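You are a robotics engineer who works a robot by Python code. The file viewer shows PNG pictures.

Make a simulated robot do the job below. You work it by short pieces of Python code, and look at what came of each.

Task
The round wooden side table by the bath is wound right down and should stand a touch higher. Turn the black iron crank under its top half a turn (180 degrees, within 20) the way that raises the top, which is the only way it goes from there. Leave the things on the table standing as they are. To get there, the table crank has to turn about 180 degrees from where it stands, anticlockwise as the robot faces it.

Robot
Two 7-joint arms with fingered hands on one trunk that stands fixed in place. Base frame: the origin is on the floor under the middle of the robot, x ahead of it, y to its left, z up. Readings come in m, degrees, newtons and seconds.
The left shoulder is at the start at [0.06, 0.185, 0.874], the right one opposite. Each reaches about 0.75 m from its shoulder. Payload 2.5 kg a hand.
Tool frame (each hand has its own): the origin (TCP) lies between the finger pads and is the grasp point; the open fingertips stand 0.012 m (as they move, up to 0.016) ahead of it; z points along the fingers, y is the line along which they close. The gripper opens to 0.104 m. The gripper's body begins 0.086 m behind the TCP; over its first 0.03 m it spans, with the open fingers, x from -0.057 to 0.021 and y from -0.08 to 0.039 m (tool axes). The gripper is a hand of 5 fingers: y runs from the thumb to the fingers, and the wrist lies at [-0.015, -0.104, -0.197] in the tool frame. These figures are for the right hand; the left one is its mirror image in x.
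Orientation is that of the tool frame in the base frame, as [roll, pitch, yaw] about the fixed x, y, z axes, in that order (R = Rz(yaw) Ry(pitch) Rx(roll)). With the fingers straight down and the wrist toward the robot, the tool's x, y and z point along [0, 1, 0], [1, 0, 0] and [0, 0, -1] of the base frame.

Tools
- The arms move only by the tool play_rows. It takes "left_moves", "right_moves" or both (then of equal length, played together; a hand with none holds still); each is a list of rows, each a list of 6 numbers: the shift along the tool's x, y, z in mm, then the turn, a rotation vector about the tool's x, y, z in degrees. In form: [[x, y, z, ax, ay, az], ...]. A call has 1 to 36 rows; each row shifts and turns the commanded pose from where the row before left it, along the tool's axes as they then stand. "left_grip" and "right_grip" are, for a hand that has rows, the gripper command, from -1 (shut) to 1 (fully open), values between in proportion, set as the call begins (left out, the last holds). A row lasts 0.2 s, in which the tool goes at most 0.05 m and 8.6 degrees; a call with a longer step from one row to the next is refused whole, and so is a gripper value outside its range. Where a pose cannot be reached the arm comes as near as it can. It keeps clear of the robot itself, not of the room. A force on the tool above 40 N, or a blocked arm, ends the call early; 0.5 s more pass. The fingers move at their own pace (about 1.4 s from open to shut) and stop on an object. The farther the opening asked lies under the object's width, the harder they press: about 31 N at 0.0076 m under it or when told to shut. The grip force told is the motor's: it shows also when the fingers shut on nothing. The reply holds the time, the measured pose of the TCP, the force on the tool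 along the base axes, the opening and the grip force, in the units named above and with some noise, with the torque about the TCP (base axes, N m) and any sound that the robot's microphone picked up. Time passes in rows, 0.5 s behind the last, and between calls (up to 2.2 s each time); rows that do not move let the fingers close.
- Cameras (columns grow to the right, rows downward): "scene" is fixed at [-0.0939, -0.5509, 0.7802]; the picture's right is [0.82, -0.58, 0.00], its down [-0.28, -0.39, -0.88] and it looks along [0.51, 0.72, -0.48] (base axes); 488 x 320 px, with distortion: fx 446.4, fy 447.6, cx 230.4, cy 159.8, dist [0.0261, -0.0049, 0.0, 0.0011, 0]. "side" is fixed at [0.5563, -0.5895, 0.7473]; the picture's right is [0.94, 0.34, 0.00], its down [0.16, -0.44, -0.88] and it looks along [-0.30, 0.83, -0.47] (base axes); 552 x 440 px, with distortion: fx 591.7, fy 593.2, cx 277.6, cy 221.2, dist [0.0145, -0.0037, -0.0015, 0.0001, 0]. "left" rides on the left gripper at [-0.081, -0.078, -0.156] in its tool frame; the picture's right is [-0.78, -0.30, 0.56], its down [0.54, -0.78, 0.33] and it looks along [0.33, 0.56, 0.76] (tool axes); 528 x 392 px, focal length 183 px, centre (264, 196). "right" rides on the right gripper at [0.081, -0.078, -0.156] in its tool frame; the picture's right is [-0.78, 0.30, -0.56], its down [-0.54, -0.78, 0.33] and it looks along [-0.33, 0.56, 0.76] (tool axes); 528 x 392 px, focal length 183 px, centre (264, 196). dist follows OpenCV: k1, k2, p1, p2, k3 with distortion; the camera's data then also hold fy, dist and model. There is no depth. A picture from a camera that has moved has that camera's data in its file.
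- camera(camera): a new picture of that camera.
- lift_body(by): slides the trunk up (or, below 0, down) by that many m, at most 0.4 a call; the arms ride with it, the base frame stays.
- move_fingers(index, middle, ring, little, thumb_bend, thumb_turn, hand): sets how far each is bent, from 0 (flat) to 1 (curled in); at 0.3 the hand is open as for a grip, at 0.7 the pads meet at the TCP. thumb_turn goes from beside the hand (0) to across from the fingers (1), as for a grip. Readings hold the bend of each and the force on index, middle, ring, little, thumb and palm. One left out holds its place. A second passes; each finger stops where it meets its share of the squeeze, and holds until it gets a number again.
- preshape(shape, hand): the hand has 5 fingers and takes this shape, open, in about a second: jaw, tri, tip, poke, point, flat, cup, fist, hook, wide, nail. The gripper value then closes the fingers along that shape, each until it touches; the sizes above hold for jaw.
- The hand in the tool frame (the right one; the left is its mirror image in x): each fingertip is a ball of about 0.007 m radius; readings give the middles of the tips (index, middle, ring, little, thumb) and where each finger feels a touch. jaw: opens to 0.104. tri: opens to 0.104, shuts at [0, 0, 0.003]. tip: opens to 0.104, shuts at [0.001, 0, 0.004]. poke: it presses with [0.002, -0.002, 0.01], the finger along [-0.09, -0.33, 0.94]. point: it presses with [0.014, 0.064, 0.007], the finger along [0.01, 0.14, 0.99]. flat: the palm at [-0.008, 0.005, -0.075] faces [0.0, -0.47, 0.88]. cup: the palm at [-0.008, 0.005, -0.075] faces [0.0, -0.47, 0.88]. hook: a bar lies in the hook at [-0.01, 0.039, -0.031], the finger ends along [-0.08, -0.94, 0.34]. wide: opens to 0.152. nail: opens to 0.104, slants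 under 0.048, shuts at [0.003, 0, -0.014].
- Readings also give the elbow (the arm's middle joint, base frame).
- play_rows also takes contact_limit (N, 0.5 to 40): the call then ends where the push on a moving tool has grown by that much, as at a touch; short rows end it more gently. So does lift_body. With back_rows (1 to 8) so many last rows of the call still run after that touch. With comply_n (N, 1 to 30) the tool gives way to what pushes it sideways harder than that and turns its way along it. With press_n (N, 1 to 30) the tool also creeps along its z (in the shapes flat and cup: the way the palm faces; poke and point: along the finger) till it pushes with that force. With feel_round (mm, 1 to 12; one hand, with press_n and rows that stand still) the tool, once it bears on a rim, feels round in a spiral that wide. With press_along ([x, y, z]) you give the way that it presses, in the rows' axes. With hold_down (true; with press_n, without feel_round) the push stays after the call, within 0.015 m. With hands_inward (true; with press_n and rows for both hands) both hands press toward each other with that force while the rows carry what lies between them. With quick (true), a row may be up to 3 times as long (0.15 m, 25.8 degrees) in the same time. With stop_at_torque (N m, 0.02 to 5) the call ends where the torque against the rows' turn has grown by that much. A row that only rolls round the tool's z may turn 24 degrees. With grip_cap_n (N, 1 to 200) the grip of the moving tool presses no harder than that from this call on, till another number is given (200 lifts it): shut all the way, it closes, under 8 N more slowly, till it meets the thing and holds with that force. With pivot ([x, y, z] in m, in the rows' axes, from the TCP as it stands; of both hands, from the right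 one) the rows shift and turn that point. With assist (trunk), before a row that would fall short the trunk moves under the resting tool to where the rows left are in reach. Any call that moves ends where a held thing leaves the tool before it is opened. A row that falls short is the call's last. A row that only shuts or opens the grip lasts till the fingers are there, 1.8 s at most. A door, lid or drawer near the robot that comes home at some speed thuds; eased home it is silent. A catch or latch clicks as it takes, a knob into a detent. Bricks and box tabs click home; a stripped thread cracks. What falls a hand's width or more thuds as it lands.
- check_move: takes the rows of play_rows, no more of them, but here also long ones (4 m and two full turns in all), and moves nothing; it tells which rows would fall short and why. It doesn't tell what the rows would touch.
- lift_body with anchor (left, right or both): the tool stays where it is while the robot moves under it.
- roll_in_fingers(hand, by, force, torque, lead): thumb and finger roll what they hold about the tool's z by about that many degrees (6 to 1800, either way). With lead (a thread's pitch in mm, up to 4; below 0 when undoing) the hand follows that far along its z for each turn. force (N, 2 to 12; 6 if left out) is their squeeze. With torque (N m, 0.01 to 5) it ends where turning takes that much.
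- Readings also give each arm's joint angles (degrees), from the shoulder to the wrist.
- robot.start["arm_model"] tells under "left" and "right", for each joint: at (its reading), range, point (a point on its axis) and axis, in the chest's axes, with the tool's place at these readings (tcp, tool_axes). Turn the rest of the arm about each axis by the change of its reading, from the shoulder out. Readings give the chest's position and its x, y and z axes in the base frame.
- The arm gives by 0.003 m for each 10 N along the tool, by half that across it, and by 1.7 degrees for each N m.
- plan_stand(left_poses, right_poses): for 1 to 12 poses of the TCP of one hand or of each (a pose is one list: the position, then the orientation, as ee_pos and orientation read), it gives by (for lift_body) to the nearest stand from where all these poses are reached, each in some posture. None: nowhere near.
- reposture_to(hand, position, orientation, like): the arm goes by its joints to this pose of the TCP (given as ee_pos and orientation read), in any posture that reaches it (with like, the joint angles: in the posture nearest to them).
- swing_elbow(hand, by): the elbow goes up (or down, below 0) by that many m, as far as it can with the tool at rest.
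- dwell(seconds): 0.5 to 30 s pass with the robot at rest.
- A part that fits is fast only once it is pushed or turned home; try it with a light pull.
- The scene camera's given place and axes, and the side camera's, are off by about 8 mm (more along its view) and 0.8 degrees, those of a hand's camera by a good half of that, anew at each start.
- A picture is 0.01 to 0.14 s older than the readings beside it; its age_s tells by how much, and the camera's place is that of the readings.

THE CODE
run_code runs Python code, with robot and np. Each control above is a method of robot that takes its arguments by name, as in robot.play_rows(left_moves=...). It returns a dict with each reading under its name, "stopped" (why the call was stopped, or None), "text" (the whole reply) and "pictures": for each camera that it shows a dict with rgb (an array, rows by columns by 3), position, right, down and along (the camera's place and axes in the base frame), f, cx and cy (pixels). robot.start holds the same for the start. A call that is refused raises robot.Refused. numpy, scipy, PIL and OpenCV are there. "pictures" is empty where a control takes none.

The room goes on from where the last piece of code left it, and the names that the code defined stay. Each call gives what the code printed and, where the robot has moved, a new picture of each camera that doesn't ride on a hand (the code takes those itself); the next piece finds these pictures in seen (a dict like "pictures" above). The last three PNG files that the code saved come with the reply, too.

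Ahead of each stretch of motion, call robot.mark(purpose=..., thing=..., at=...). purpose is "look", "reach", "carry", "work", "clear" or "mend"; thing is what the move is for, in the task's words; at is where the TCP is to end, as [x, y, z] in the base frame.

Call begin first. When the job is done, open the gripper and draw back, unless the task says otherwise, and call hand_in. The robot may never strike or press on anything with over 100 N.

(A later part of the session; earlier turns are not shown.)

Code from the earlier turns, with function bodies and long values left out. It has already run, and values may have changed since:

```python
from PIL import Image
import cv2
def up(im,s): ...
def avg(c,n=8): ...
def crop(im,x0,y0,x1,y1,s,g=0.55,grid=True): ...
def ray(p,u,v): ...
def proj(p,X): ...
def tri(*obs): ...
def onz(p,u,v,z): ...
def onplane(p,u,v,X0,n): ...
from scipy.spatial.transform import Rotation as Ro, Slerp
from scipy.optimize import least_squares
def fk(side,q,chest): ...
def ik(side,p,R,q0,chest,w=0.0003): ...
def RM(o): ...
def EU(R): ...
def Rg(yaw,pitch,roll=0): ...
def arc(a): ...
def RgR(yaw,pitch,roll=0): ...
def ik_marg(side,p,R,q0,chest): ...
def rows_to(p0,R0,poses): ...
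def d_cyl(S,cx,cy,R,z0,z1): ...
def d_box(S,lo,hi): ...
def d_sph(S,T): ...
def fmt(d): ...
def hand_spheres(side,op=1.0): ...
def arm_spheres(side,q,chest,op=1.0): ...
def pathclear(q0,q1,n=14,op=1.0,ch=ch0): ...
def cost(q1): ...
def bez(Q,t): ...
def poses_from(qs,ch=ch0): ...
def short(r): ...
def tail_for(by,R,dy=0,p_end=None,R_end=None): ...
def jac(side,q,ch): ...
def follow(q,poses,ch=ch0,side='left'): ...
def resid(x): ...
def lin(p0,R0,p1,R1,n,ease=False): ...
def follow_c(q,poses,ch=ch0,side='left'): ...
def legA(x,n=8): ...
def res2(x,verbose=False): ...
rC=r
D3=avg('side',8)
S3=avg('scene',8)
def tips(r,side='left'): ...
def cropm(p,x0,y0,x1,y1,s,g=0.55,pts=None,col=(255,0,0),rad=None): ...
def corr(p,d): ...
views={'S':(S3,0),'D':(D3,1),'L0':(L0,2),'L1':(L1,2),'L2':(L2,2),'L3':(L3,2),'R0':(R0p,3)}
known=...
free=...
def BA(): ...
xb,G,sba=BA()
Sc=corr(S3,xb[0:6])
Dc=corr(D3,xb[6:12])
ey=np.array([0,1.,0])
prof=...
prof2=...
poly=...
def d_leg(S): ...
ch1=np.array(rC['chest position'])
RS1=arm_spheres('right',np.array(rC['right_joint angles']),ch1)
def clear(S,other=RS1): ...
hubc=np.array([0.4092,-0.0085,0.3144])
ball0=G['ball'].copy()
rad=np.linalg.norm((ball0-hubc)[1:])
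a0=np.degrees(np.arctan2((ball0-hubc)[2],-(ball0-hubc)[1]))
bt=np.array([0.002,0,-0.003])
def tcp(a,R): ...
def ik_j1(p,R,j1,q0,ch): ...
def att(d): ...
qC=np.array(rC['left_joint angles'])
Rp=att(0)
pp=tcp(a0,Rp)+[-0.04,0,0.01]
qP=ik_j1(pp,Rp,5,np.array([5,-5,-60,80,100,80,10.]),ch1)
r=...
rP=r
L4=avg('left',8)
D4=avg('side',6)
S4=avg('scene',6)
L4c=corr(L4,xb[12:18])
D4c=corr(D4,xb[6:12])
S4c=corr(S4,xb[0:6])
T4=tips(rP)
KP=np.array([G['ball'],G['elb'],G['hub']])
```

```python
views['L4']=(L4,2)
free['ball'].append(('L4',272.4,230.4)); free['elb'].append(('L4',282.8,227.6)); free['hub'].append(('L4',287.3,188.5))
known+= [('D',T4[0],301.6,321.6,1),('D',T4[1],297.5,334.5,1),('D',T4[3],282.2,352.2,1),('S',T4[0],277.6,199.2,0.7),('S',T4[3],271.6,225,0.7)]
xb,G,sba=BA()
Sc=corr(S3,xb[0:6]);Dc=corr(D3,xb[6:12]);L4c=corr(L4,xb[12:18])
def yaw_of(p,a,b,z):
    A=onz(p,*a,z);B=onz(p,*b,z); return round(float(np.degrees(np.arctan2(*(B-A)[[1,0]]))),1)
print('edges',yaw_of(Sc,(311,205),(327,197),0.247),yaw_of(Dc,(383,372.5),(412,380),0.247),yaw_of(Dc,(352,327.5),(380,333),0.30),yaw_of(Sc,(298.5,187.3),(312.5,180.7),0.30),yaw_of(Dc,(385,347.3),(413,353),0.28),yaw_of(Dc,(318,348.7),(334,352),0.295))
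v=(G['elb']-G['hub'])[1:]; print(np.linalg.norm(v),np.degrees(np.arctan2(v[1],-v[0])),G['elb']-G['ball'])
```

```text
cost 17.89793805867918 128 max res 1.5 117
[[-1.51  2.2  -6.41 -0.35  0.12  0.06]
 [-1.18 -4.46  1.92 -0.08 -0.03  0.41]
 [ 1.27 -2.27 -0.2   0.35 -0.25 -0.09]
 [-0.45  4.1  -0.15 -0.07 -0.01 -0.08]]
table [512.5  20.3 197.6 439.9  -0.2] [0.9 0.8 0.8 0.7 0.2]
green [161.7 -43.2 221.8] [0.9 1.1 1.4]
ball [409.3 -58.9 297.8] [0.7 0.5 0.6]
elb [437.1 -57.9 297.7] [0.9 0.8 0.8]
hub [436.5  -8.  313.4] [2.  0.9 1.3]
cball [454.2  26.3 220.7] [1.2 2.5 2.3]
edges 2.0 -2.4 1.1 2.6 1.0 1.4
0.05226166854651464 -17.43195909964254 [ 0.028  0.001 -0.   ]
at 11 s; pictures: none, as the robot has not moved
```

```python
ayaw=np.radians(1.0); AX=np.array([np.cos(ayaw),np.sin(ayaw),0]); AR=np.array([np.sin(ayaw),-np.cos(ayaw),0]); AU=np.array([0,0,1.])
ball0=G['ball'].copy(); C=G['hub']+AX*((ball0-G['hub'])@AX)
rad=np.linalg.norm(ball0-C); a0=np.degrees(np.arctan2((ball0-C)@AU,(ball0-C)@AR)); print(C,rad,a0)
def arc(a): return C+rad*(AR*np.cos(np.radians(a))+AU*np.sin(np.radians(a)))
def pose_of(r,side='left'): return np.array(r[side+'_ee_pos']),RM(r[side+'_orientation'])
p_,R_=pose_of(rP); print(pp,p_)
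pg=tcp(a0,att(0))
appr=[(p_+(pg-p_)*np.array([t,min(1,t*1.4),min(1,t*1.4)]),R) for t,(_,R) in zip((0.25,0.5,0.75,0.92,1.0),lin(p_,R_,pg,att(0),5))]
turn=[(tcp(a0+d,att(d)),att(d)) for d in range(10,181,10)]
ck=robot.check_move(left_moves=rows_to(p_,R_,appr+turn)); print(ck['text'])
qs=follow(np.array(rP['left_joint angles']),appr+turn,ch1)
for q in qs[[4,7,10,13,16,19,22]]: print(q.round(0),fmt(clear(arm_spheres('left',q,ch1,0.45))))
if 'fall short' not in ck['text']:
    r=robot.play_rows(left_moves=rows_to(p_,R_,appr),contact_limit=4,grip_cap_n=20)
    print(r['text']); rG=r
    L5=avg('left',6); D5=avg('side',6); S5=avg('scene',6)
    T5=tips(rG); KP=np.array([G['ball'],G['elb'],G['hub']])
    print('ball in tool',pose_of(rG)[1].T@(ball0-pose_of(rG)[0]))
    Image.fromarray(cropm(corr(L5,xb[12:18]),220,160,340,290,8,0.45,KP)).save('a.png')
    Image.fromarray(cropm(corr(D5,xb[6:12]),240,300,380,400,8,0.6,np.r_[T5,KP[:1]],rad=0.007)).save('b.png')
```

```text
[ 0.408 -0.008  0.313] 0.05280678397667059 -17.12800305580576
[ 0.372 -0.058  0.31 ] [ 0.373 -0.059  0.311]
every row is in reach
left fingertips at the last pose, as now bent (base frame): [[0.423, 0.071, 0.332], [0.423, 0.068, 0.315], [0.419, 0.069, 0.299], [0.407, 0.073, 0.284], [0.403, 0.012, 0.333]]
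[  6.  -5. -68.  85. 108.  85.  16.] top=0.050 base=0.048 estop=0.054 torso=0.026 leg=0.013 other=0.096
[  7.  -6. -68.  89. 107.  87.  10.] top=0.050 base=0.065 estop=0.062 torso=0.023 leg=0.024 other=0.096
[  7.  -3. -68.  96. 107.  89.   3.] top=0.042 base=0.064 estop=0.068 torso=0.021 leg=0.026 other=0.110
[  7.   1. -68. 102. 107.  90.  -2.] top=0.029 base=0.062 estop=0.074 torso=0.021 leg=0.017 other=0.134
[  6.   7. -67. 107. 107.  89.  -3.] top=0.029 base=0.061 estop=0.077 torso=0.022 leg=0.015 other=0.159
[  6.  12. -67. 107. 106.  88.  -1.] top=0.044 base=0.063 estop=0.072 torso=0.029 leg=0.017 other=0.179
[  5.  15. -67. 103. 104.  87.   3.] top=0.050 base=0.057 estop=0.053 torso=0.041 leg=0.014 other=0.192
time_s: 13.3
left_ee_pos: [0.4133, -0.0585, 0.2993]
left_orientation: [-89.4, 66.1, -107.6]
left_force: [0.3, 0.8, -0.9]
left_ft_torque: [0.0, 0.01, -0.01]
left_grip_width: 0.046
left_gripper_force: 0.0
left_shape: jaw
left_bend: [0.52, 0.52, 0.52, 0.52, 0.53, 1.0]
left_finger forces: [0.0, 0.0, 0.0, 0.0, 0.0, 0.1]
left_fingertips: [[-0.0064, 0.031, 0.0042], [0.0104, 0.0296, 0.0039], [0.0271, 0.0306, -0.0006], [0.042, 0.0328, -0.0127], [-0.0006, -0.03, 0.003]]
left_joint angles: [13.0, -2.7, -75.6, 84.8, 115.8, 91.9, 19.5]
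left_elbow: [0.1254, 0.1536, 0.345]
right_ee_pos: [0.3843, -0.3094, 0.1645]
right_orientation: [-179.9, -0.1, 90.0]
right_force: [-0.2, -0.6, -0.6]
right_ft_torque: [0.02, 0.0, 0.02]
right_grip_width: 0.1036
right_gripper_force: 0.0
right_shape: jaw
right_bend: [0.3, 0.3, 0.3, 0.3, 0.3, 0.97]
right_finger forces: [0.0, 0.1, 0.0, 0.1, 0.0, 0.0]
right_fingertips: [[0.0057, 0.0585, 0.0031], [-0.0106, 0.0594, 0.0039], [-0.0281, 0.0591, -0.0001], [-0.0431, 0.057, -0.0192], [0.0003, -0.059, 0.0021]]
right_joint angles: [-14.1, 41.1, -3.0, 103.8, 29.7, -48.5, 15.1]
right_elbow: [0.0289, -0.3635, 0.4016]
left joints allow a turn about the tool's z of: [30.0, -80.0]
trunk travel left (down, up): [-0.159, 0.691]
chest position: [0.0015, -0.0015, 0.6047]
chest axes: [[1.0, 0.0, -0.0019], [0.0, 1.0, 0.0019], [0.0019, -0.0019, 1.0]]
ball in tool [ 0.002 -0.001 -0.004]
at 13 s; pictures: scene, side, a.png, b.png
```

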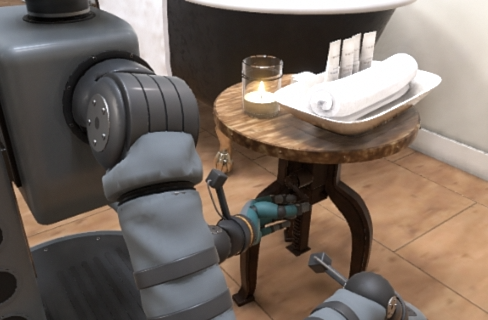

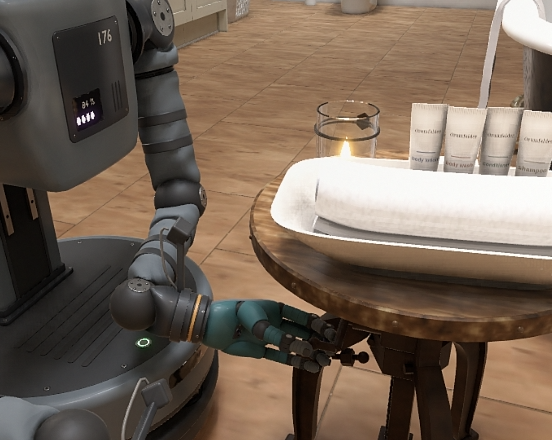

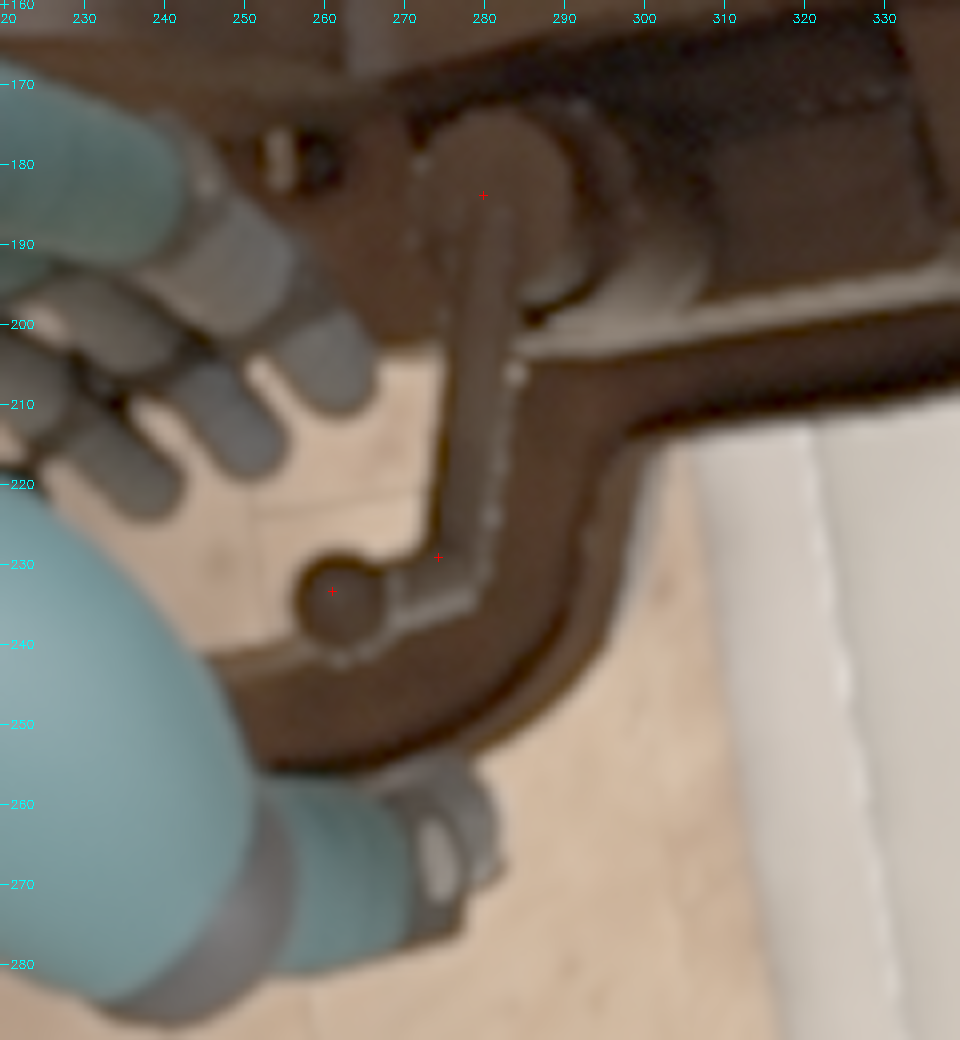

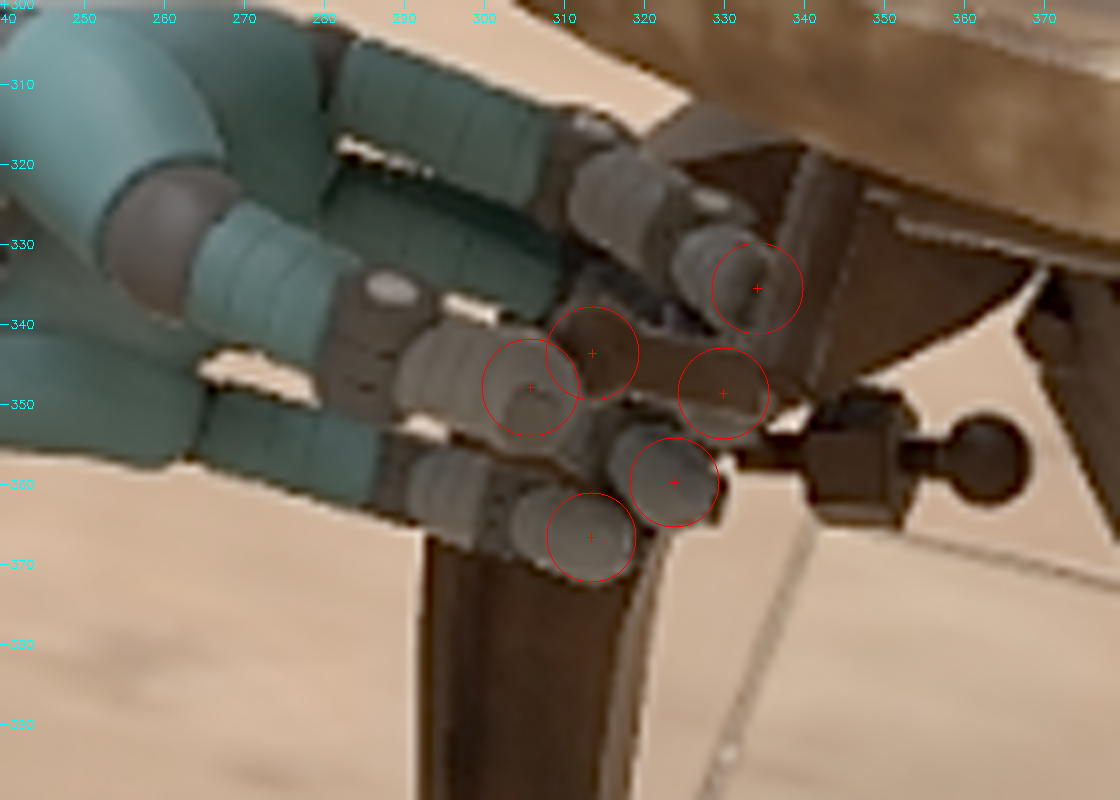

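```python
r=robot.move_fingers(hand='left',index=0.8,middle=0.8,thumb_bend=0.8,little=0.46)
def show(r,keys=('left_ee_pos','left_orientation','left_force','left_ft_torque','left_grip_width','left_gripper_force','left_bend','left_finger forces','left_fingertips','left_joint angles')):
    print('stopped:',r['stopped']); 
    for l in r['text'].split('\n'):
        if not l.startswith(('right','trunk','chest')): print(l)
show(r); rH=r
L6=avg('left',6); D6=avg('side',6)
Image.fromarray(cropm(corr(L6,xb[12:18]),220,160,340,290,8,0.45,KP)).save('a.png')
Image.fromarray(cropm(corr(D6,xb[6:12]),240,300,380,400,8,0.6)).save('b.png')
```

```text
stopped: None
time_s: 14.6
left_ee_pos: [0.4144, -0.0619, 0.2998]
left_orientation: [-89.2, 65.9, -107.6]
left_force: [1.9, -6.8, 2.2]
left_mean force: [0.22, -4.03, 1.33]
left_ft_torque: [0.01, -0.04, 0.01]
left_grip_width: 0.0051
left_gripper_force: 15.7
left_shape: fingers
left_bend: [0.71, 0.72, 0.52, 0.49, 0.68, 1.0]
left_finger forces: [6.9, 8.0, 0.0, 0.0, 16.2, 0.1]
left_fingertips: [[-0.0065, 0.01, 0.0002], [0.0102, 0.008, -0.0028], [0.0271, 0.0306, -0.0006], [0.0418, 0.0367, -0.0121], [-0.0014, -0.0094, 0.0022]]
left_touch: [[-0.0035, 0.0079, 0.0023], [0.0066, 0.0057, -0.0038], -, -, [-0.0011, -0.0056, -0.001]]
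left_joint angles: [13.1, -3.3, -75.5, 84.4, 115.7, 91.8, 19.6]
left_elbow: [0.1276, 0.1498, 0.3441]
at 15 s; pictures: scene, side, a.png, b.png
```

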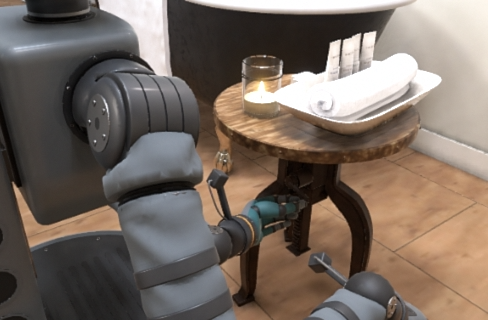

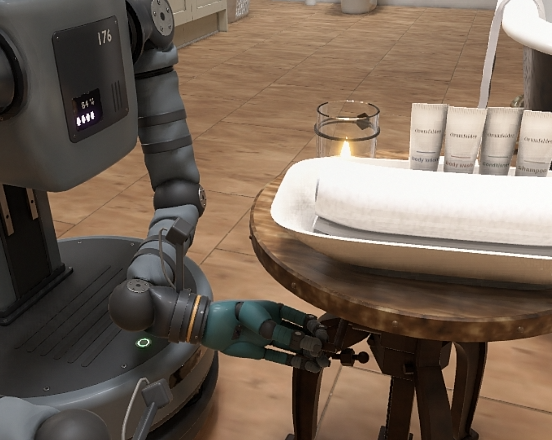

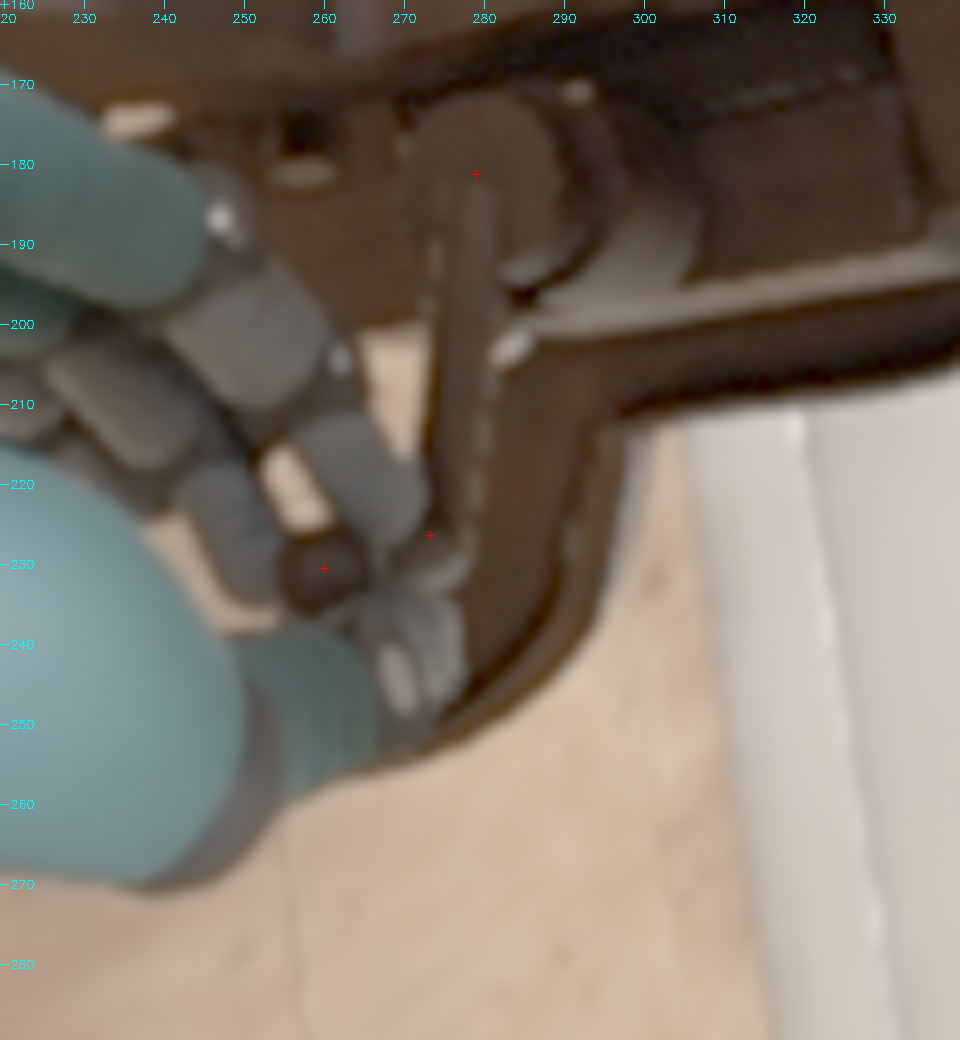

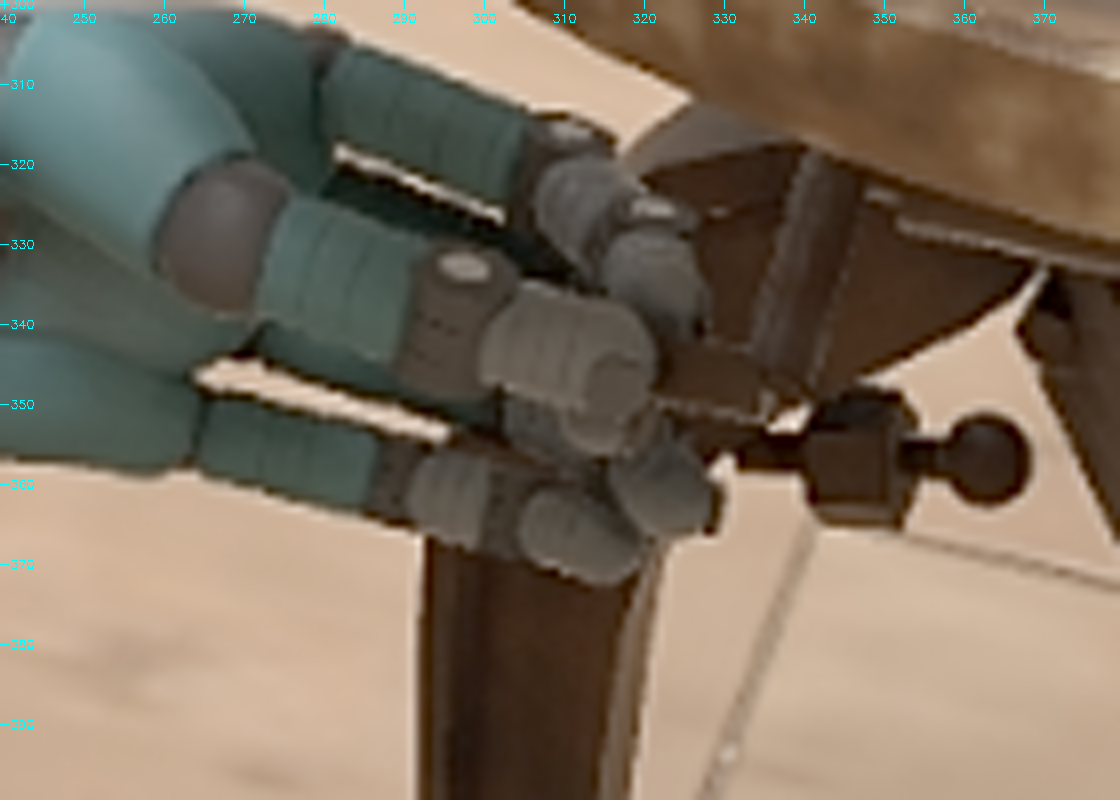

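```python
pH,RH=pose_of(rH); bt=RH.T@(ball0-pH); print('bt',bt)
pc,Rc=pose_of(rG)      # unloaded (commanded) pose
def report(r):
    p,R=pose_of(r); b=p+R@bt-C; a=np.degrees(np.arctan2(b@AU,b@AR)); F=np.array(r.get('left_mean force',r['left_force']))
    er=AR*np.cos(np.radians(a))+AU*np.sin(np.radians(a)); et=np.cross(-AX,er)
    print(f'turned {a-a0:.1f}  r {np.hypot(b@AU,b@AR):.4f} ax {b@AX:.4f}  F rad {F@er:.1f} tan {F@et:.1f} ax {F@AX:.1f}')
seg=[(tcp(a0+d,att(d)),att(d)) for d in (3,8,15,22.5,30,37.5,45)]
robot.mark(purpose='work',thing='table crank',at=[float(v) for v in tcp(a0+180,att(180))])
r=robot.play_rows(left_moves=rows_to(pc,Rc,seg)); pc,Rc=seg[-1]
show(r); report(r); r45=r
L7=avg('left',4)
def crank_pts(d): return np.array([arc(a0+d),arc(a0+d)+AX*0.028,C+AX*0.028])
Image.fromarray(cropm(corr(L7,xb[12:18]),200,150,340,290,7,0.45,crank_pts(45))).save('a.png')
```

```text
bt [ 0.001  0.002 -0.006]
stopped: stopped in row 7 (left hand): the held thing left the tool; the commanded pose is now the measured one
time_s: 16.9
left_ee_pos: [0.4147, -0.0564, 0.3394]
left_orientation: [-89.2, 70.3, -106.6]
left_force: [1.0, 1.4, 2.3]
left_ft_torque: [0.0, -0.02, -0.01]
left_grip_width: 0.0
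left_gripper_force: 1.9
left_shape: fingers
left_bend: [0.72, 0.71, 0.52, 0.46, 0.74, 1.0]
left_finger forces: [0.1, 3.7, 0.1, 0.0, 0.0, 0.1]
left_fingertips: [[-0.0063, 0.0074, -0.0016], [0.0116, 0.0109, -0.0025], [0.0271, 0.0306, -0.0006], [0.0423, 0.0411, -0.0127], [-0.0029, 0.0002, 0.0]]
left_touch: [-, [0.0106, 0.0045, -0.0029], -, -, -]
left_joint angles: [20.4, -1.7, -81.2, 91.5, 120.6, 101.8, 12.3]
left_elbow: [0.1554, 0.1575, 0.3557]
left joints allow a turn about the tool's z of: [60.0, -80.0]
stopped in row 7 (left hand): the held thing left the tool; the commanded pose is now the measured one
turned 45.4  r 0.0510 ax 0.0004  F rad -0.1 tan 2.7 ax 1.0
at 17 s; pictures: scene, side, a.png
```

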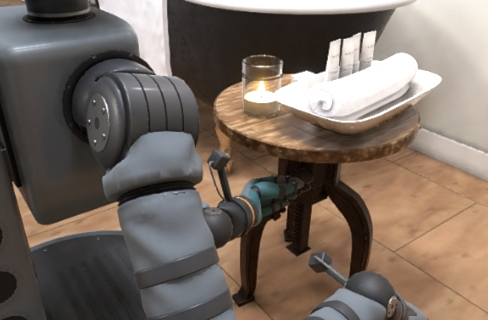

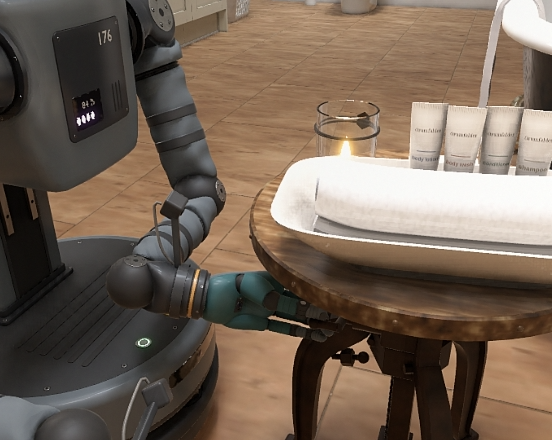

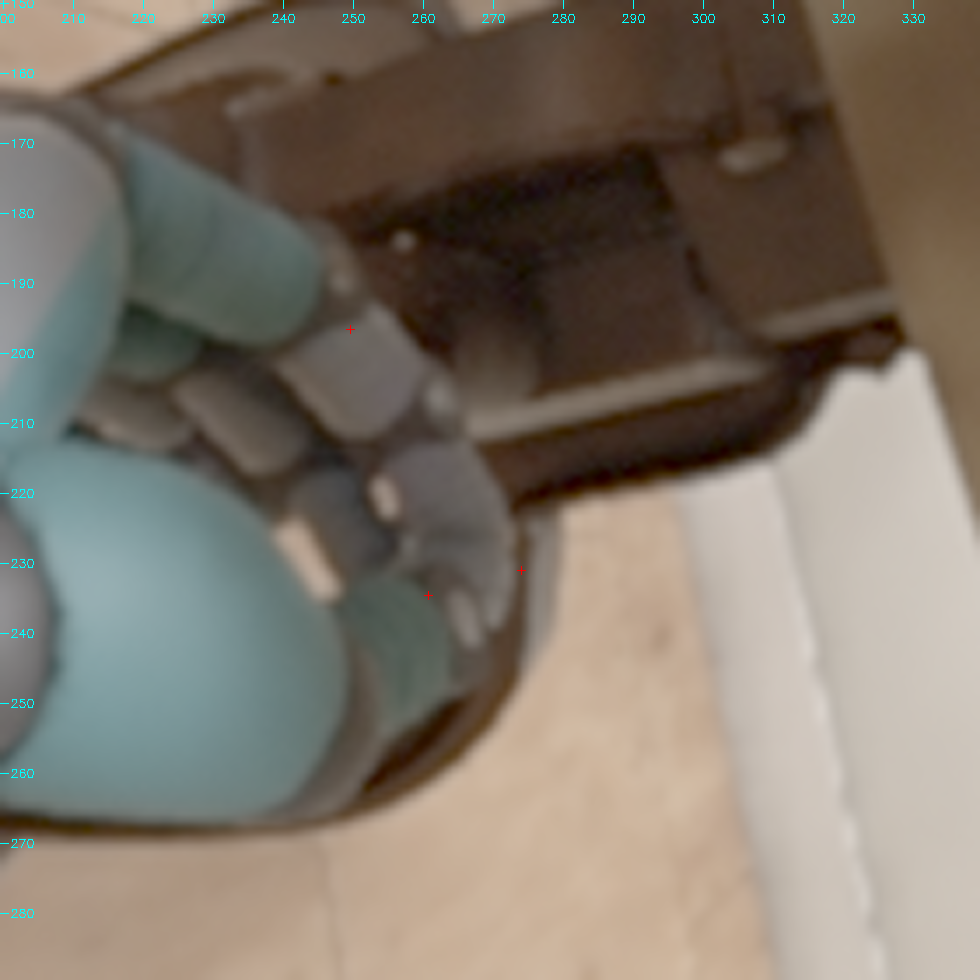

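```python
D7=avg('side',8); S7=avg('scene',8)
T7=tips(r45); print(T7)
arcs=np.array([arc(a0+d) for d in (0,15,30,45)]); 
Image.fromarray(cropm(corr(D7,xb[6:12]),270,295,380,375,11,0.45,np.r_[arcs,arcs+AX*0.028])).save('a.png')
Image.fromarray(cropm(corr(S7,xb[0:6]),260,160,330,220,15,0.45,np.r_[arcs,arcs+AX*0.028])).save('b.png')
p,R=pose_of(r45)
for d in (20,25,30,35,40): print(d,R.T@(arc(a0+d)-p))
```

```text
[[ 0.416 -0.047  0.343]
 [ 0.414 -0.05   0.325]
 [ 0.42  -0.037  0.304]
 [ 0.41  -0.029  0.286]
 [ 0.415 -0.055  0.342]]
20 [ 0.024  0.002 -0.004]
25 [ 0.02   0.001 -0.004]
30 [ 0.015  0.    -0.004]
35 [ 0.01  -0.    -0.005]
40 [ 0.006 -0.    -0.005]
at 17 s; pictures: a.png, b.png
```

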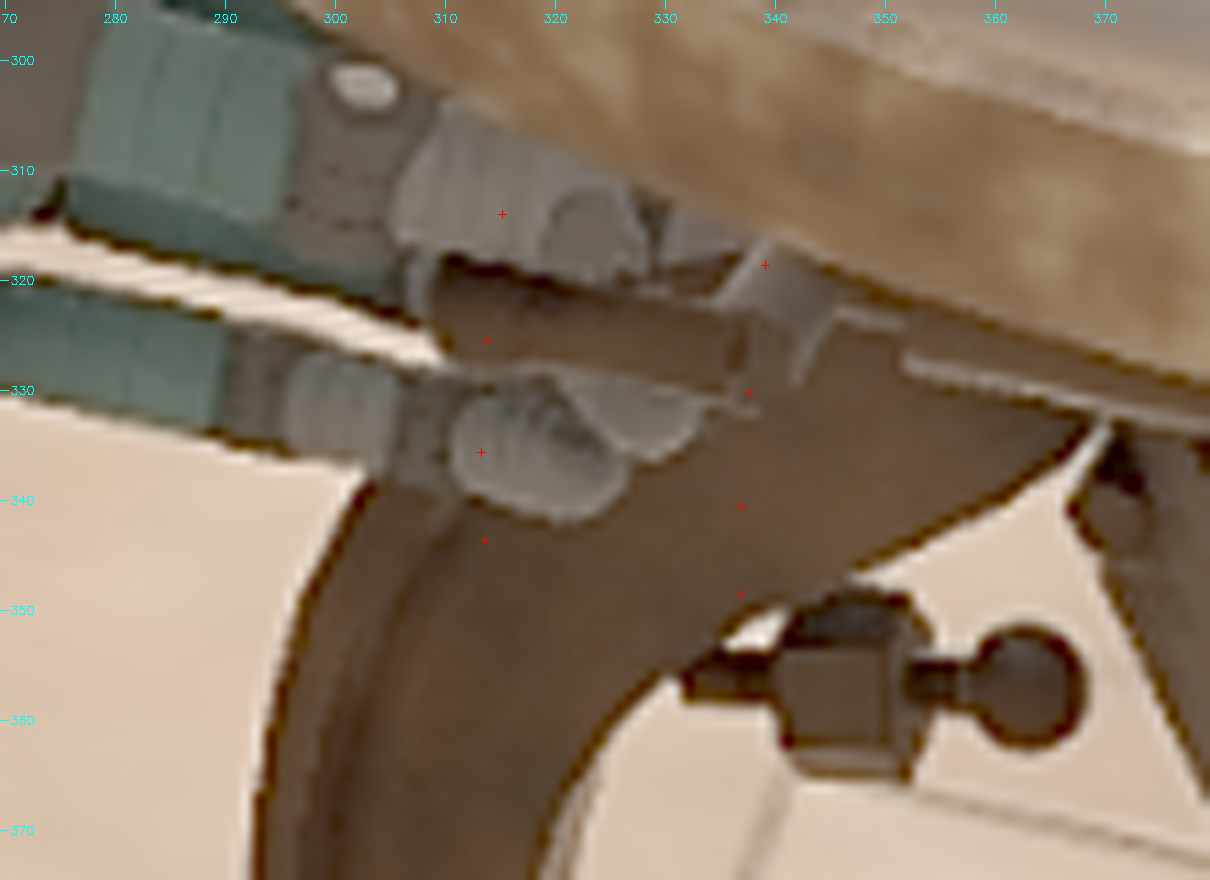

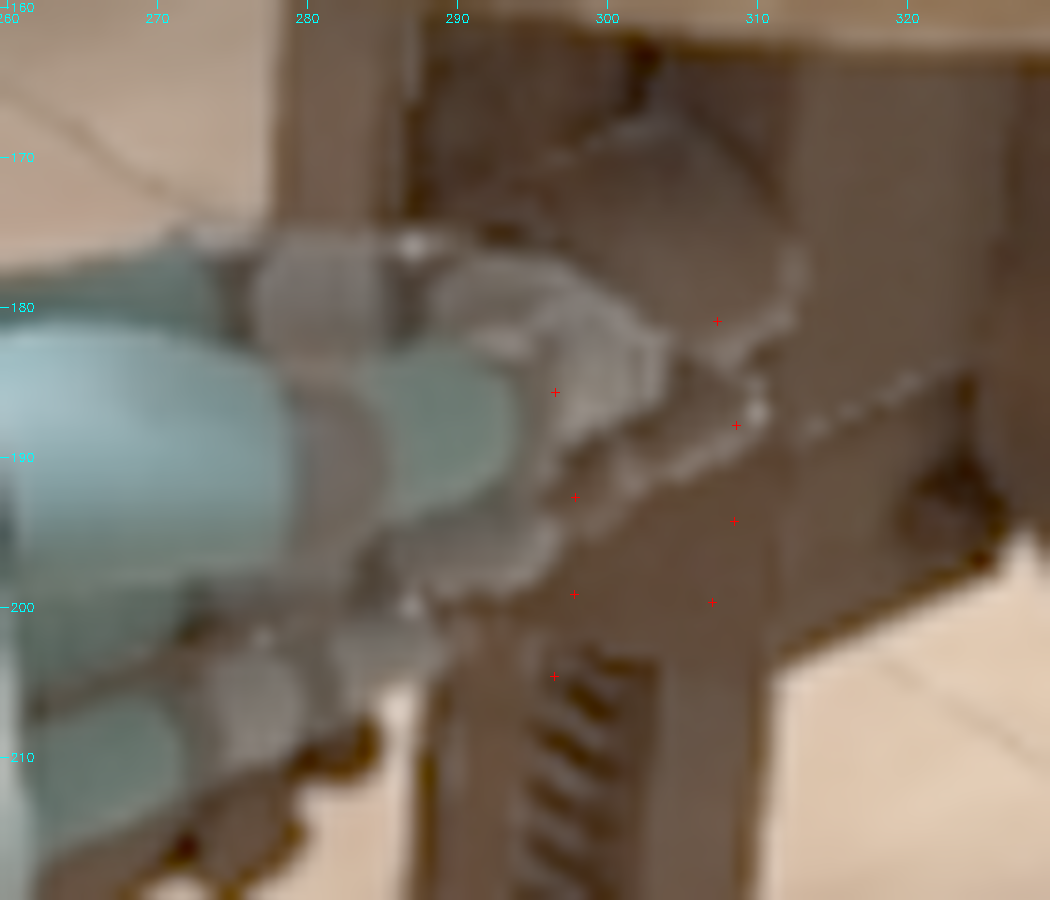

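```python
robot.mark(purpose='mend',thing='table crank',at=[float(v) for v in arc(a0+34)-att(45)@np.array([-0.005,-0.001,-0.005])])
r=robot.move_fingers(hand='left',index=0.62,middle=0.62,thumb_bend=0.58,thumb_turn=0.96)
show(r); rO=r
L8=avg('left',4); D8=avg('side',8); S8=avg('scene',8)
arcs=np.array([arc(a0+d) for d in (30,35,40)])
Image.fromarray(cropm(corr(D8,xb[6:12]),290,300,360,350,14,0.45,np.r_[arcs,arcs+AX*0.028])).save('a.png')
Image.fromarray(cropm(corr(L8,xb[12:18]),215,185,305,275,10,0.45,np.r_[arcs,arcs+AX*0.028])).save('b.png')
```

```text
stopped: None
time_s: 18.2
left_ee_pos: [0.4141, -0.0563, 0.3388]
left_orientation: [-89.9, 70.2, -107.2]
left_force: [0.7, -0.4, 0.0]
left_mean force: [0.28, 0.64, 0.55]
left_ft_torque: [0.04, 0.0, 0.01]
left_grip_width: 0.0281
left_gripper_force: 0.0
left_shape: fingers
left_bend: [0.62, 0.65, 0.52, 0.46, 0.57, 0.98]
left_finger forces: [0.1, 0.0, 0.1, 0.0, 0.0, 0.0]
left_fingertips: [[-0.0065, 0.0174, 0.0042], [0.0116, 0.0156, 0.0021], [0.0271, 0.0306, -0.0006], [0.0423, 0.0411, -0.0127], [-0.0053, -0.026, 0.0027]]
left_joint angles: [20.3, -1.7, -81.3, 91.7, 120.5, 101.9, 12.2]
left_elbow: [0.1583, 0.1561, 0.3542]
at 18 s; pictures: scene, side, a.png, b.png
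```

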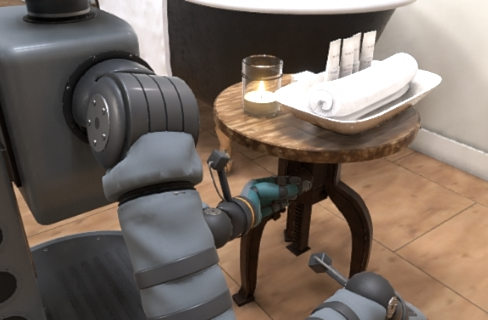

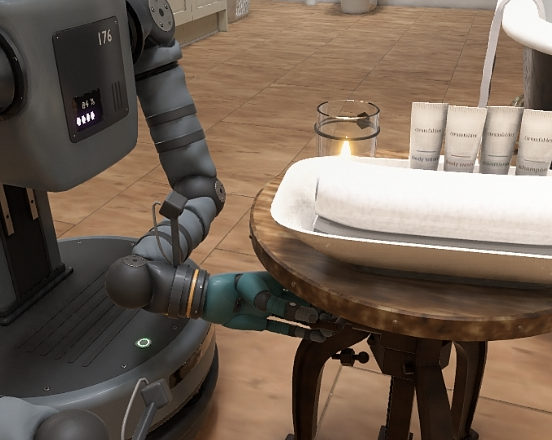

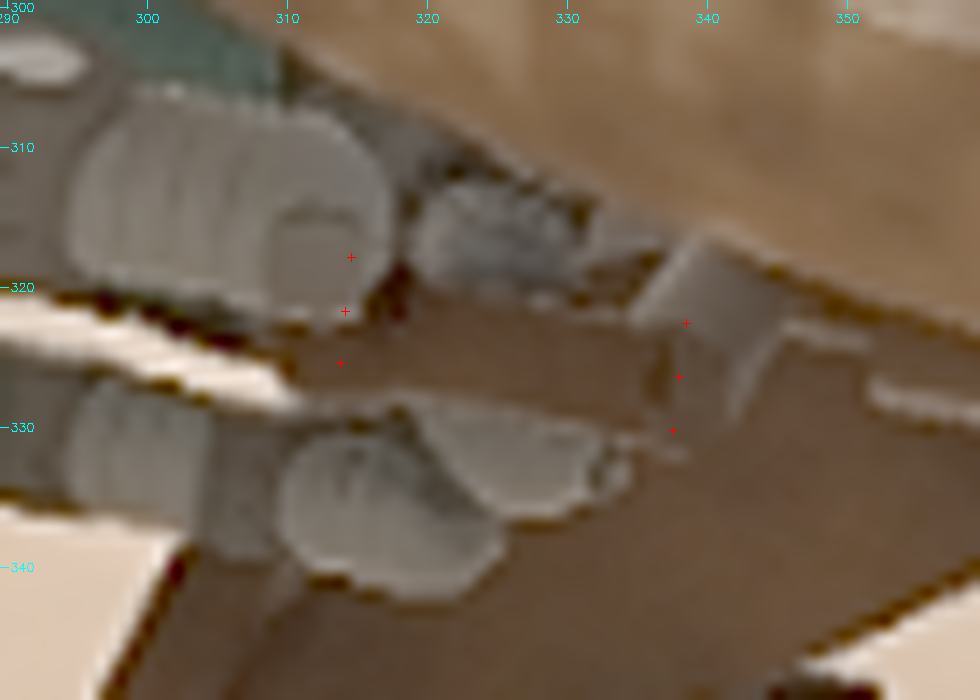

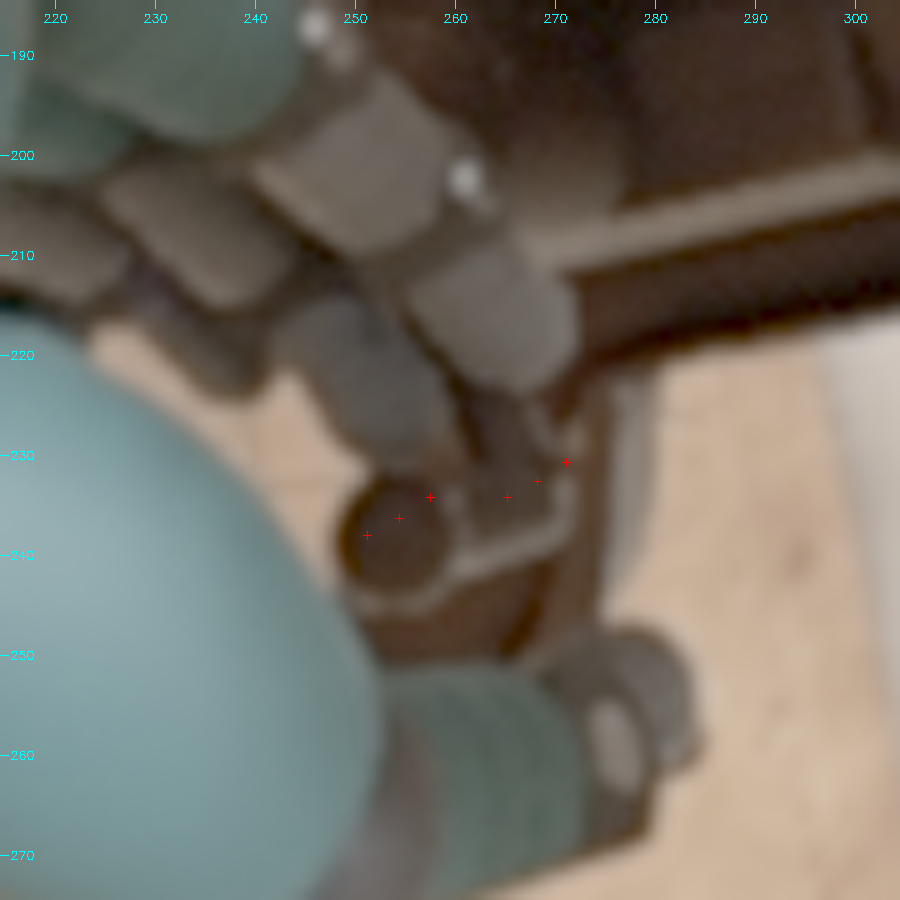

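```python
L8c=corr(L8,xb[12:18]); b8=onplane(L8c,254.0,238.3,ball0,AX); print(b8,arc(a0+34))
b8=(b8+arc(a0+34))/2
p,R=pose_of(rO); print('ball in tool',R.T@(b8-p))
want=np.array([-0.0052,-0.0005,-0.0055]); Rn=att(34); pn=b8-Rn@want; print(pn)
mv=lin(p,R,pn,Rn,2)
r=robot.play_rows(left_moves=rows_to(p,R,mv),contact_limit=5,grip_cap_n=28); show(r); rO2=r
L9=avg('left',4); L9c=corr(L9,xb[12:18])
Image.fromarray(cropm(L9c,215,185,305,275,10,0.45,b8)).save('a.png')
p,R=pose_of(r); print('ball in tool',R.T@(b8-p))
```

```text
[ 0.409 -0.061  0.329] [ 0.409 -0.059  0.329]
ball in tool [ 0.011 -0.001 -0.004]
[ 0.414 -0.063  0.324]
stopped: None
time_s: 19.5
left_ee_pos: [0.4146, -0.0642, 0.3249]
left_orientation: [-90.0, 69.4, -108.1]
left_force: [-0.2, -1.0, 0.3]
left_ft_torque: [0.03, 0.01, 0.03]
left_grip_width: 0.0275
left_gripper_force: 0.2
left_shape: fingers
left_bend: [0.63, 0.62, 0.52, 0.46, 0.57, 0.98]
left_finger forces: [1.1, 0.0, 0.0, 0.0, 0.0, 0.0]
left_fingertips: [[-0.0065, 0.0174, 0.0042], [0.0109, 0.0168, 0.0046], [0.0271, 0.0306, -0.0006], [0.0423, 0.0411, -0.0127], [-0.0053, -0.026, 0.0027]]
left_touch: [[-0.009, 0.0176, 0.0123], -, -, -, -]
left_joint angles: [19.4, -2.7, -81.3, 87.9, 120.5, 99.6, 15.4]
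left_elbow: [0.15, 0.1539, 0.3535]
left joints allow a turn about the tool's z of: [50.0, -80.0]
ball in tool [-0.004  0.001 -0.006]
at 19 s; pictures: scene, side, a.png
```

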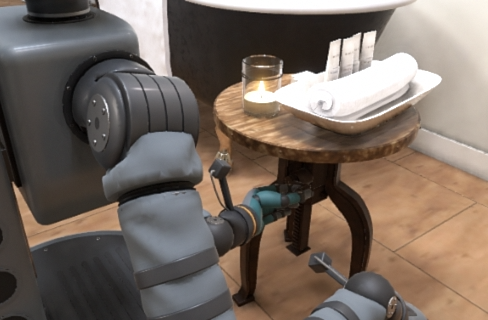

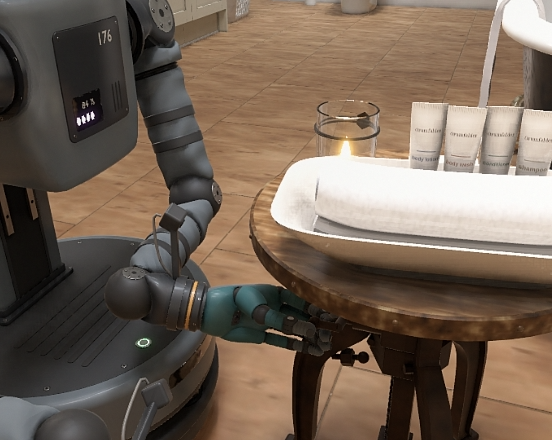

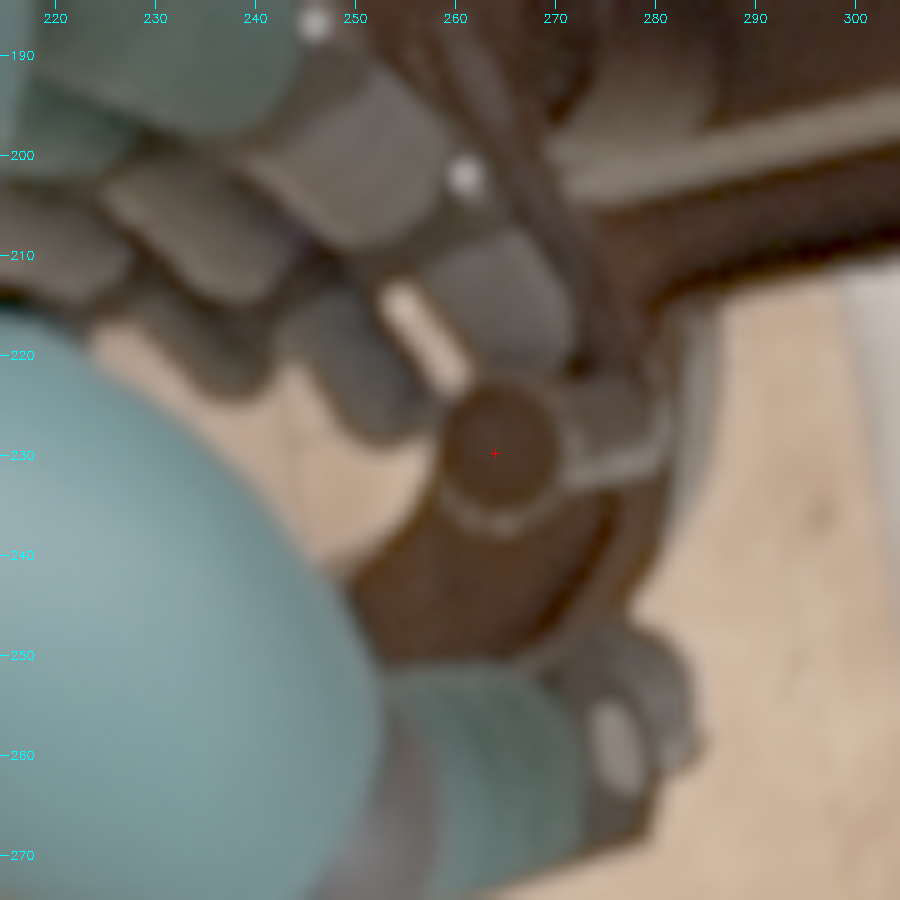

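```python
r=robot.move_fingers(hand='left',index=0.78,middle=0.78,ring=0.72,thumb_bend=0.75)
show(r); rH2=r
L10=avg('left',4); L10c=corr(L10,xb[12:18]); D10=avg('side',6)
Image.fromarray(cropm(L10c,215,185,305,275,10,0.45,b8)).save('a.png')
Image.fromarray(cropm(corr(D10,xb[6:12]),280,300,360,365,13,0.45,b8)).save('b.png')
p,R=pose_of(r); print('ball in tool',R.T@(b8-p))
```

```text
stopped: None
time_s: 20.7
left_ee_pos: [0.4135, -0.0674, 0.3269]
left_orientation: [-89.7, 69.3, -108.1]
left_force: [-3.5, -8.2, 3.6]
left_mean force: [-1.41, -3.56, 0.67]
left_ft_torque: [-0.01, 0.06, 0.19]
left_grip_width: 0.0071
left_gripper_force: 16.9
left_shape: fingers
left_bend: [0.63, 0.78, 0.72, 0.46, 0.71, 1.0]
left_finger forces: [12.5, 0.0, 0.1, 0.0, 20.9, 0.1]
left_fingertips: [[-0.0068, 0.0155, 0.0042], [0.0097, -0.0064, -0.0113], [0.0273, 0.0035, -0.0031], [0.0423, 0.0411, -0.0127], [-0.0038, -0.0063, 0.0034]]
left_touch: [[-0.0064, 0.0125, 0.005], -, -, -, [-0.0037, -0.0024, -0.0029]]
left_joint angles: [19.5, -3.2, -81.4, 87.7, 120.5, 99.6, 15.3]
left_elbow: [0.1505, 0.1471, 0.351]
ball in tool [-0.004  0.005 -0.006]
at 21 s; pictures: scene, side, a.png, b.png
```

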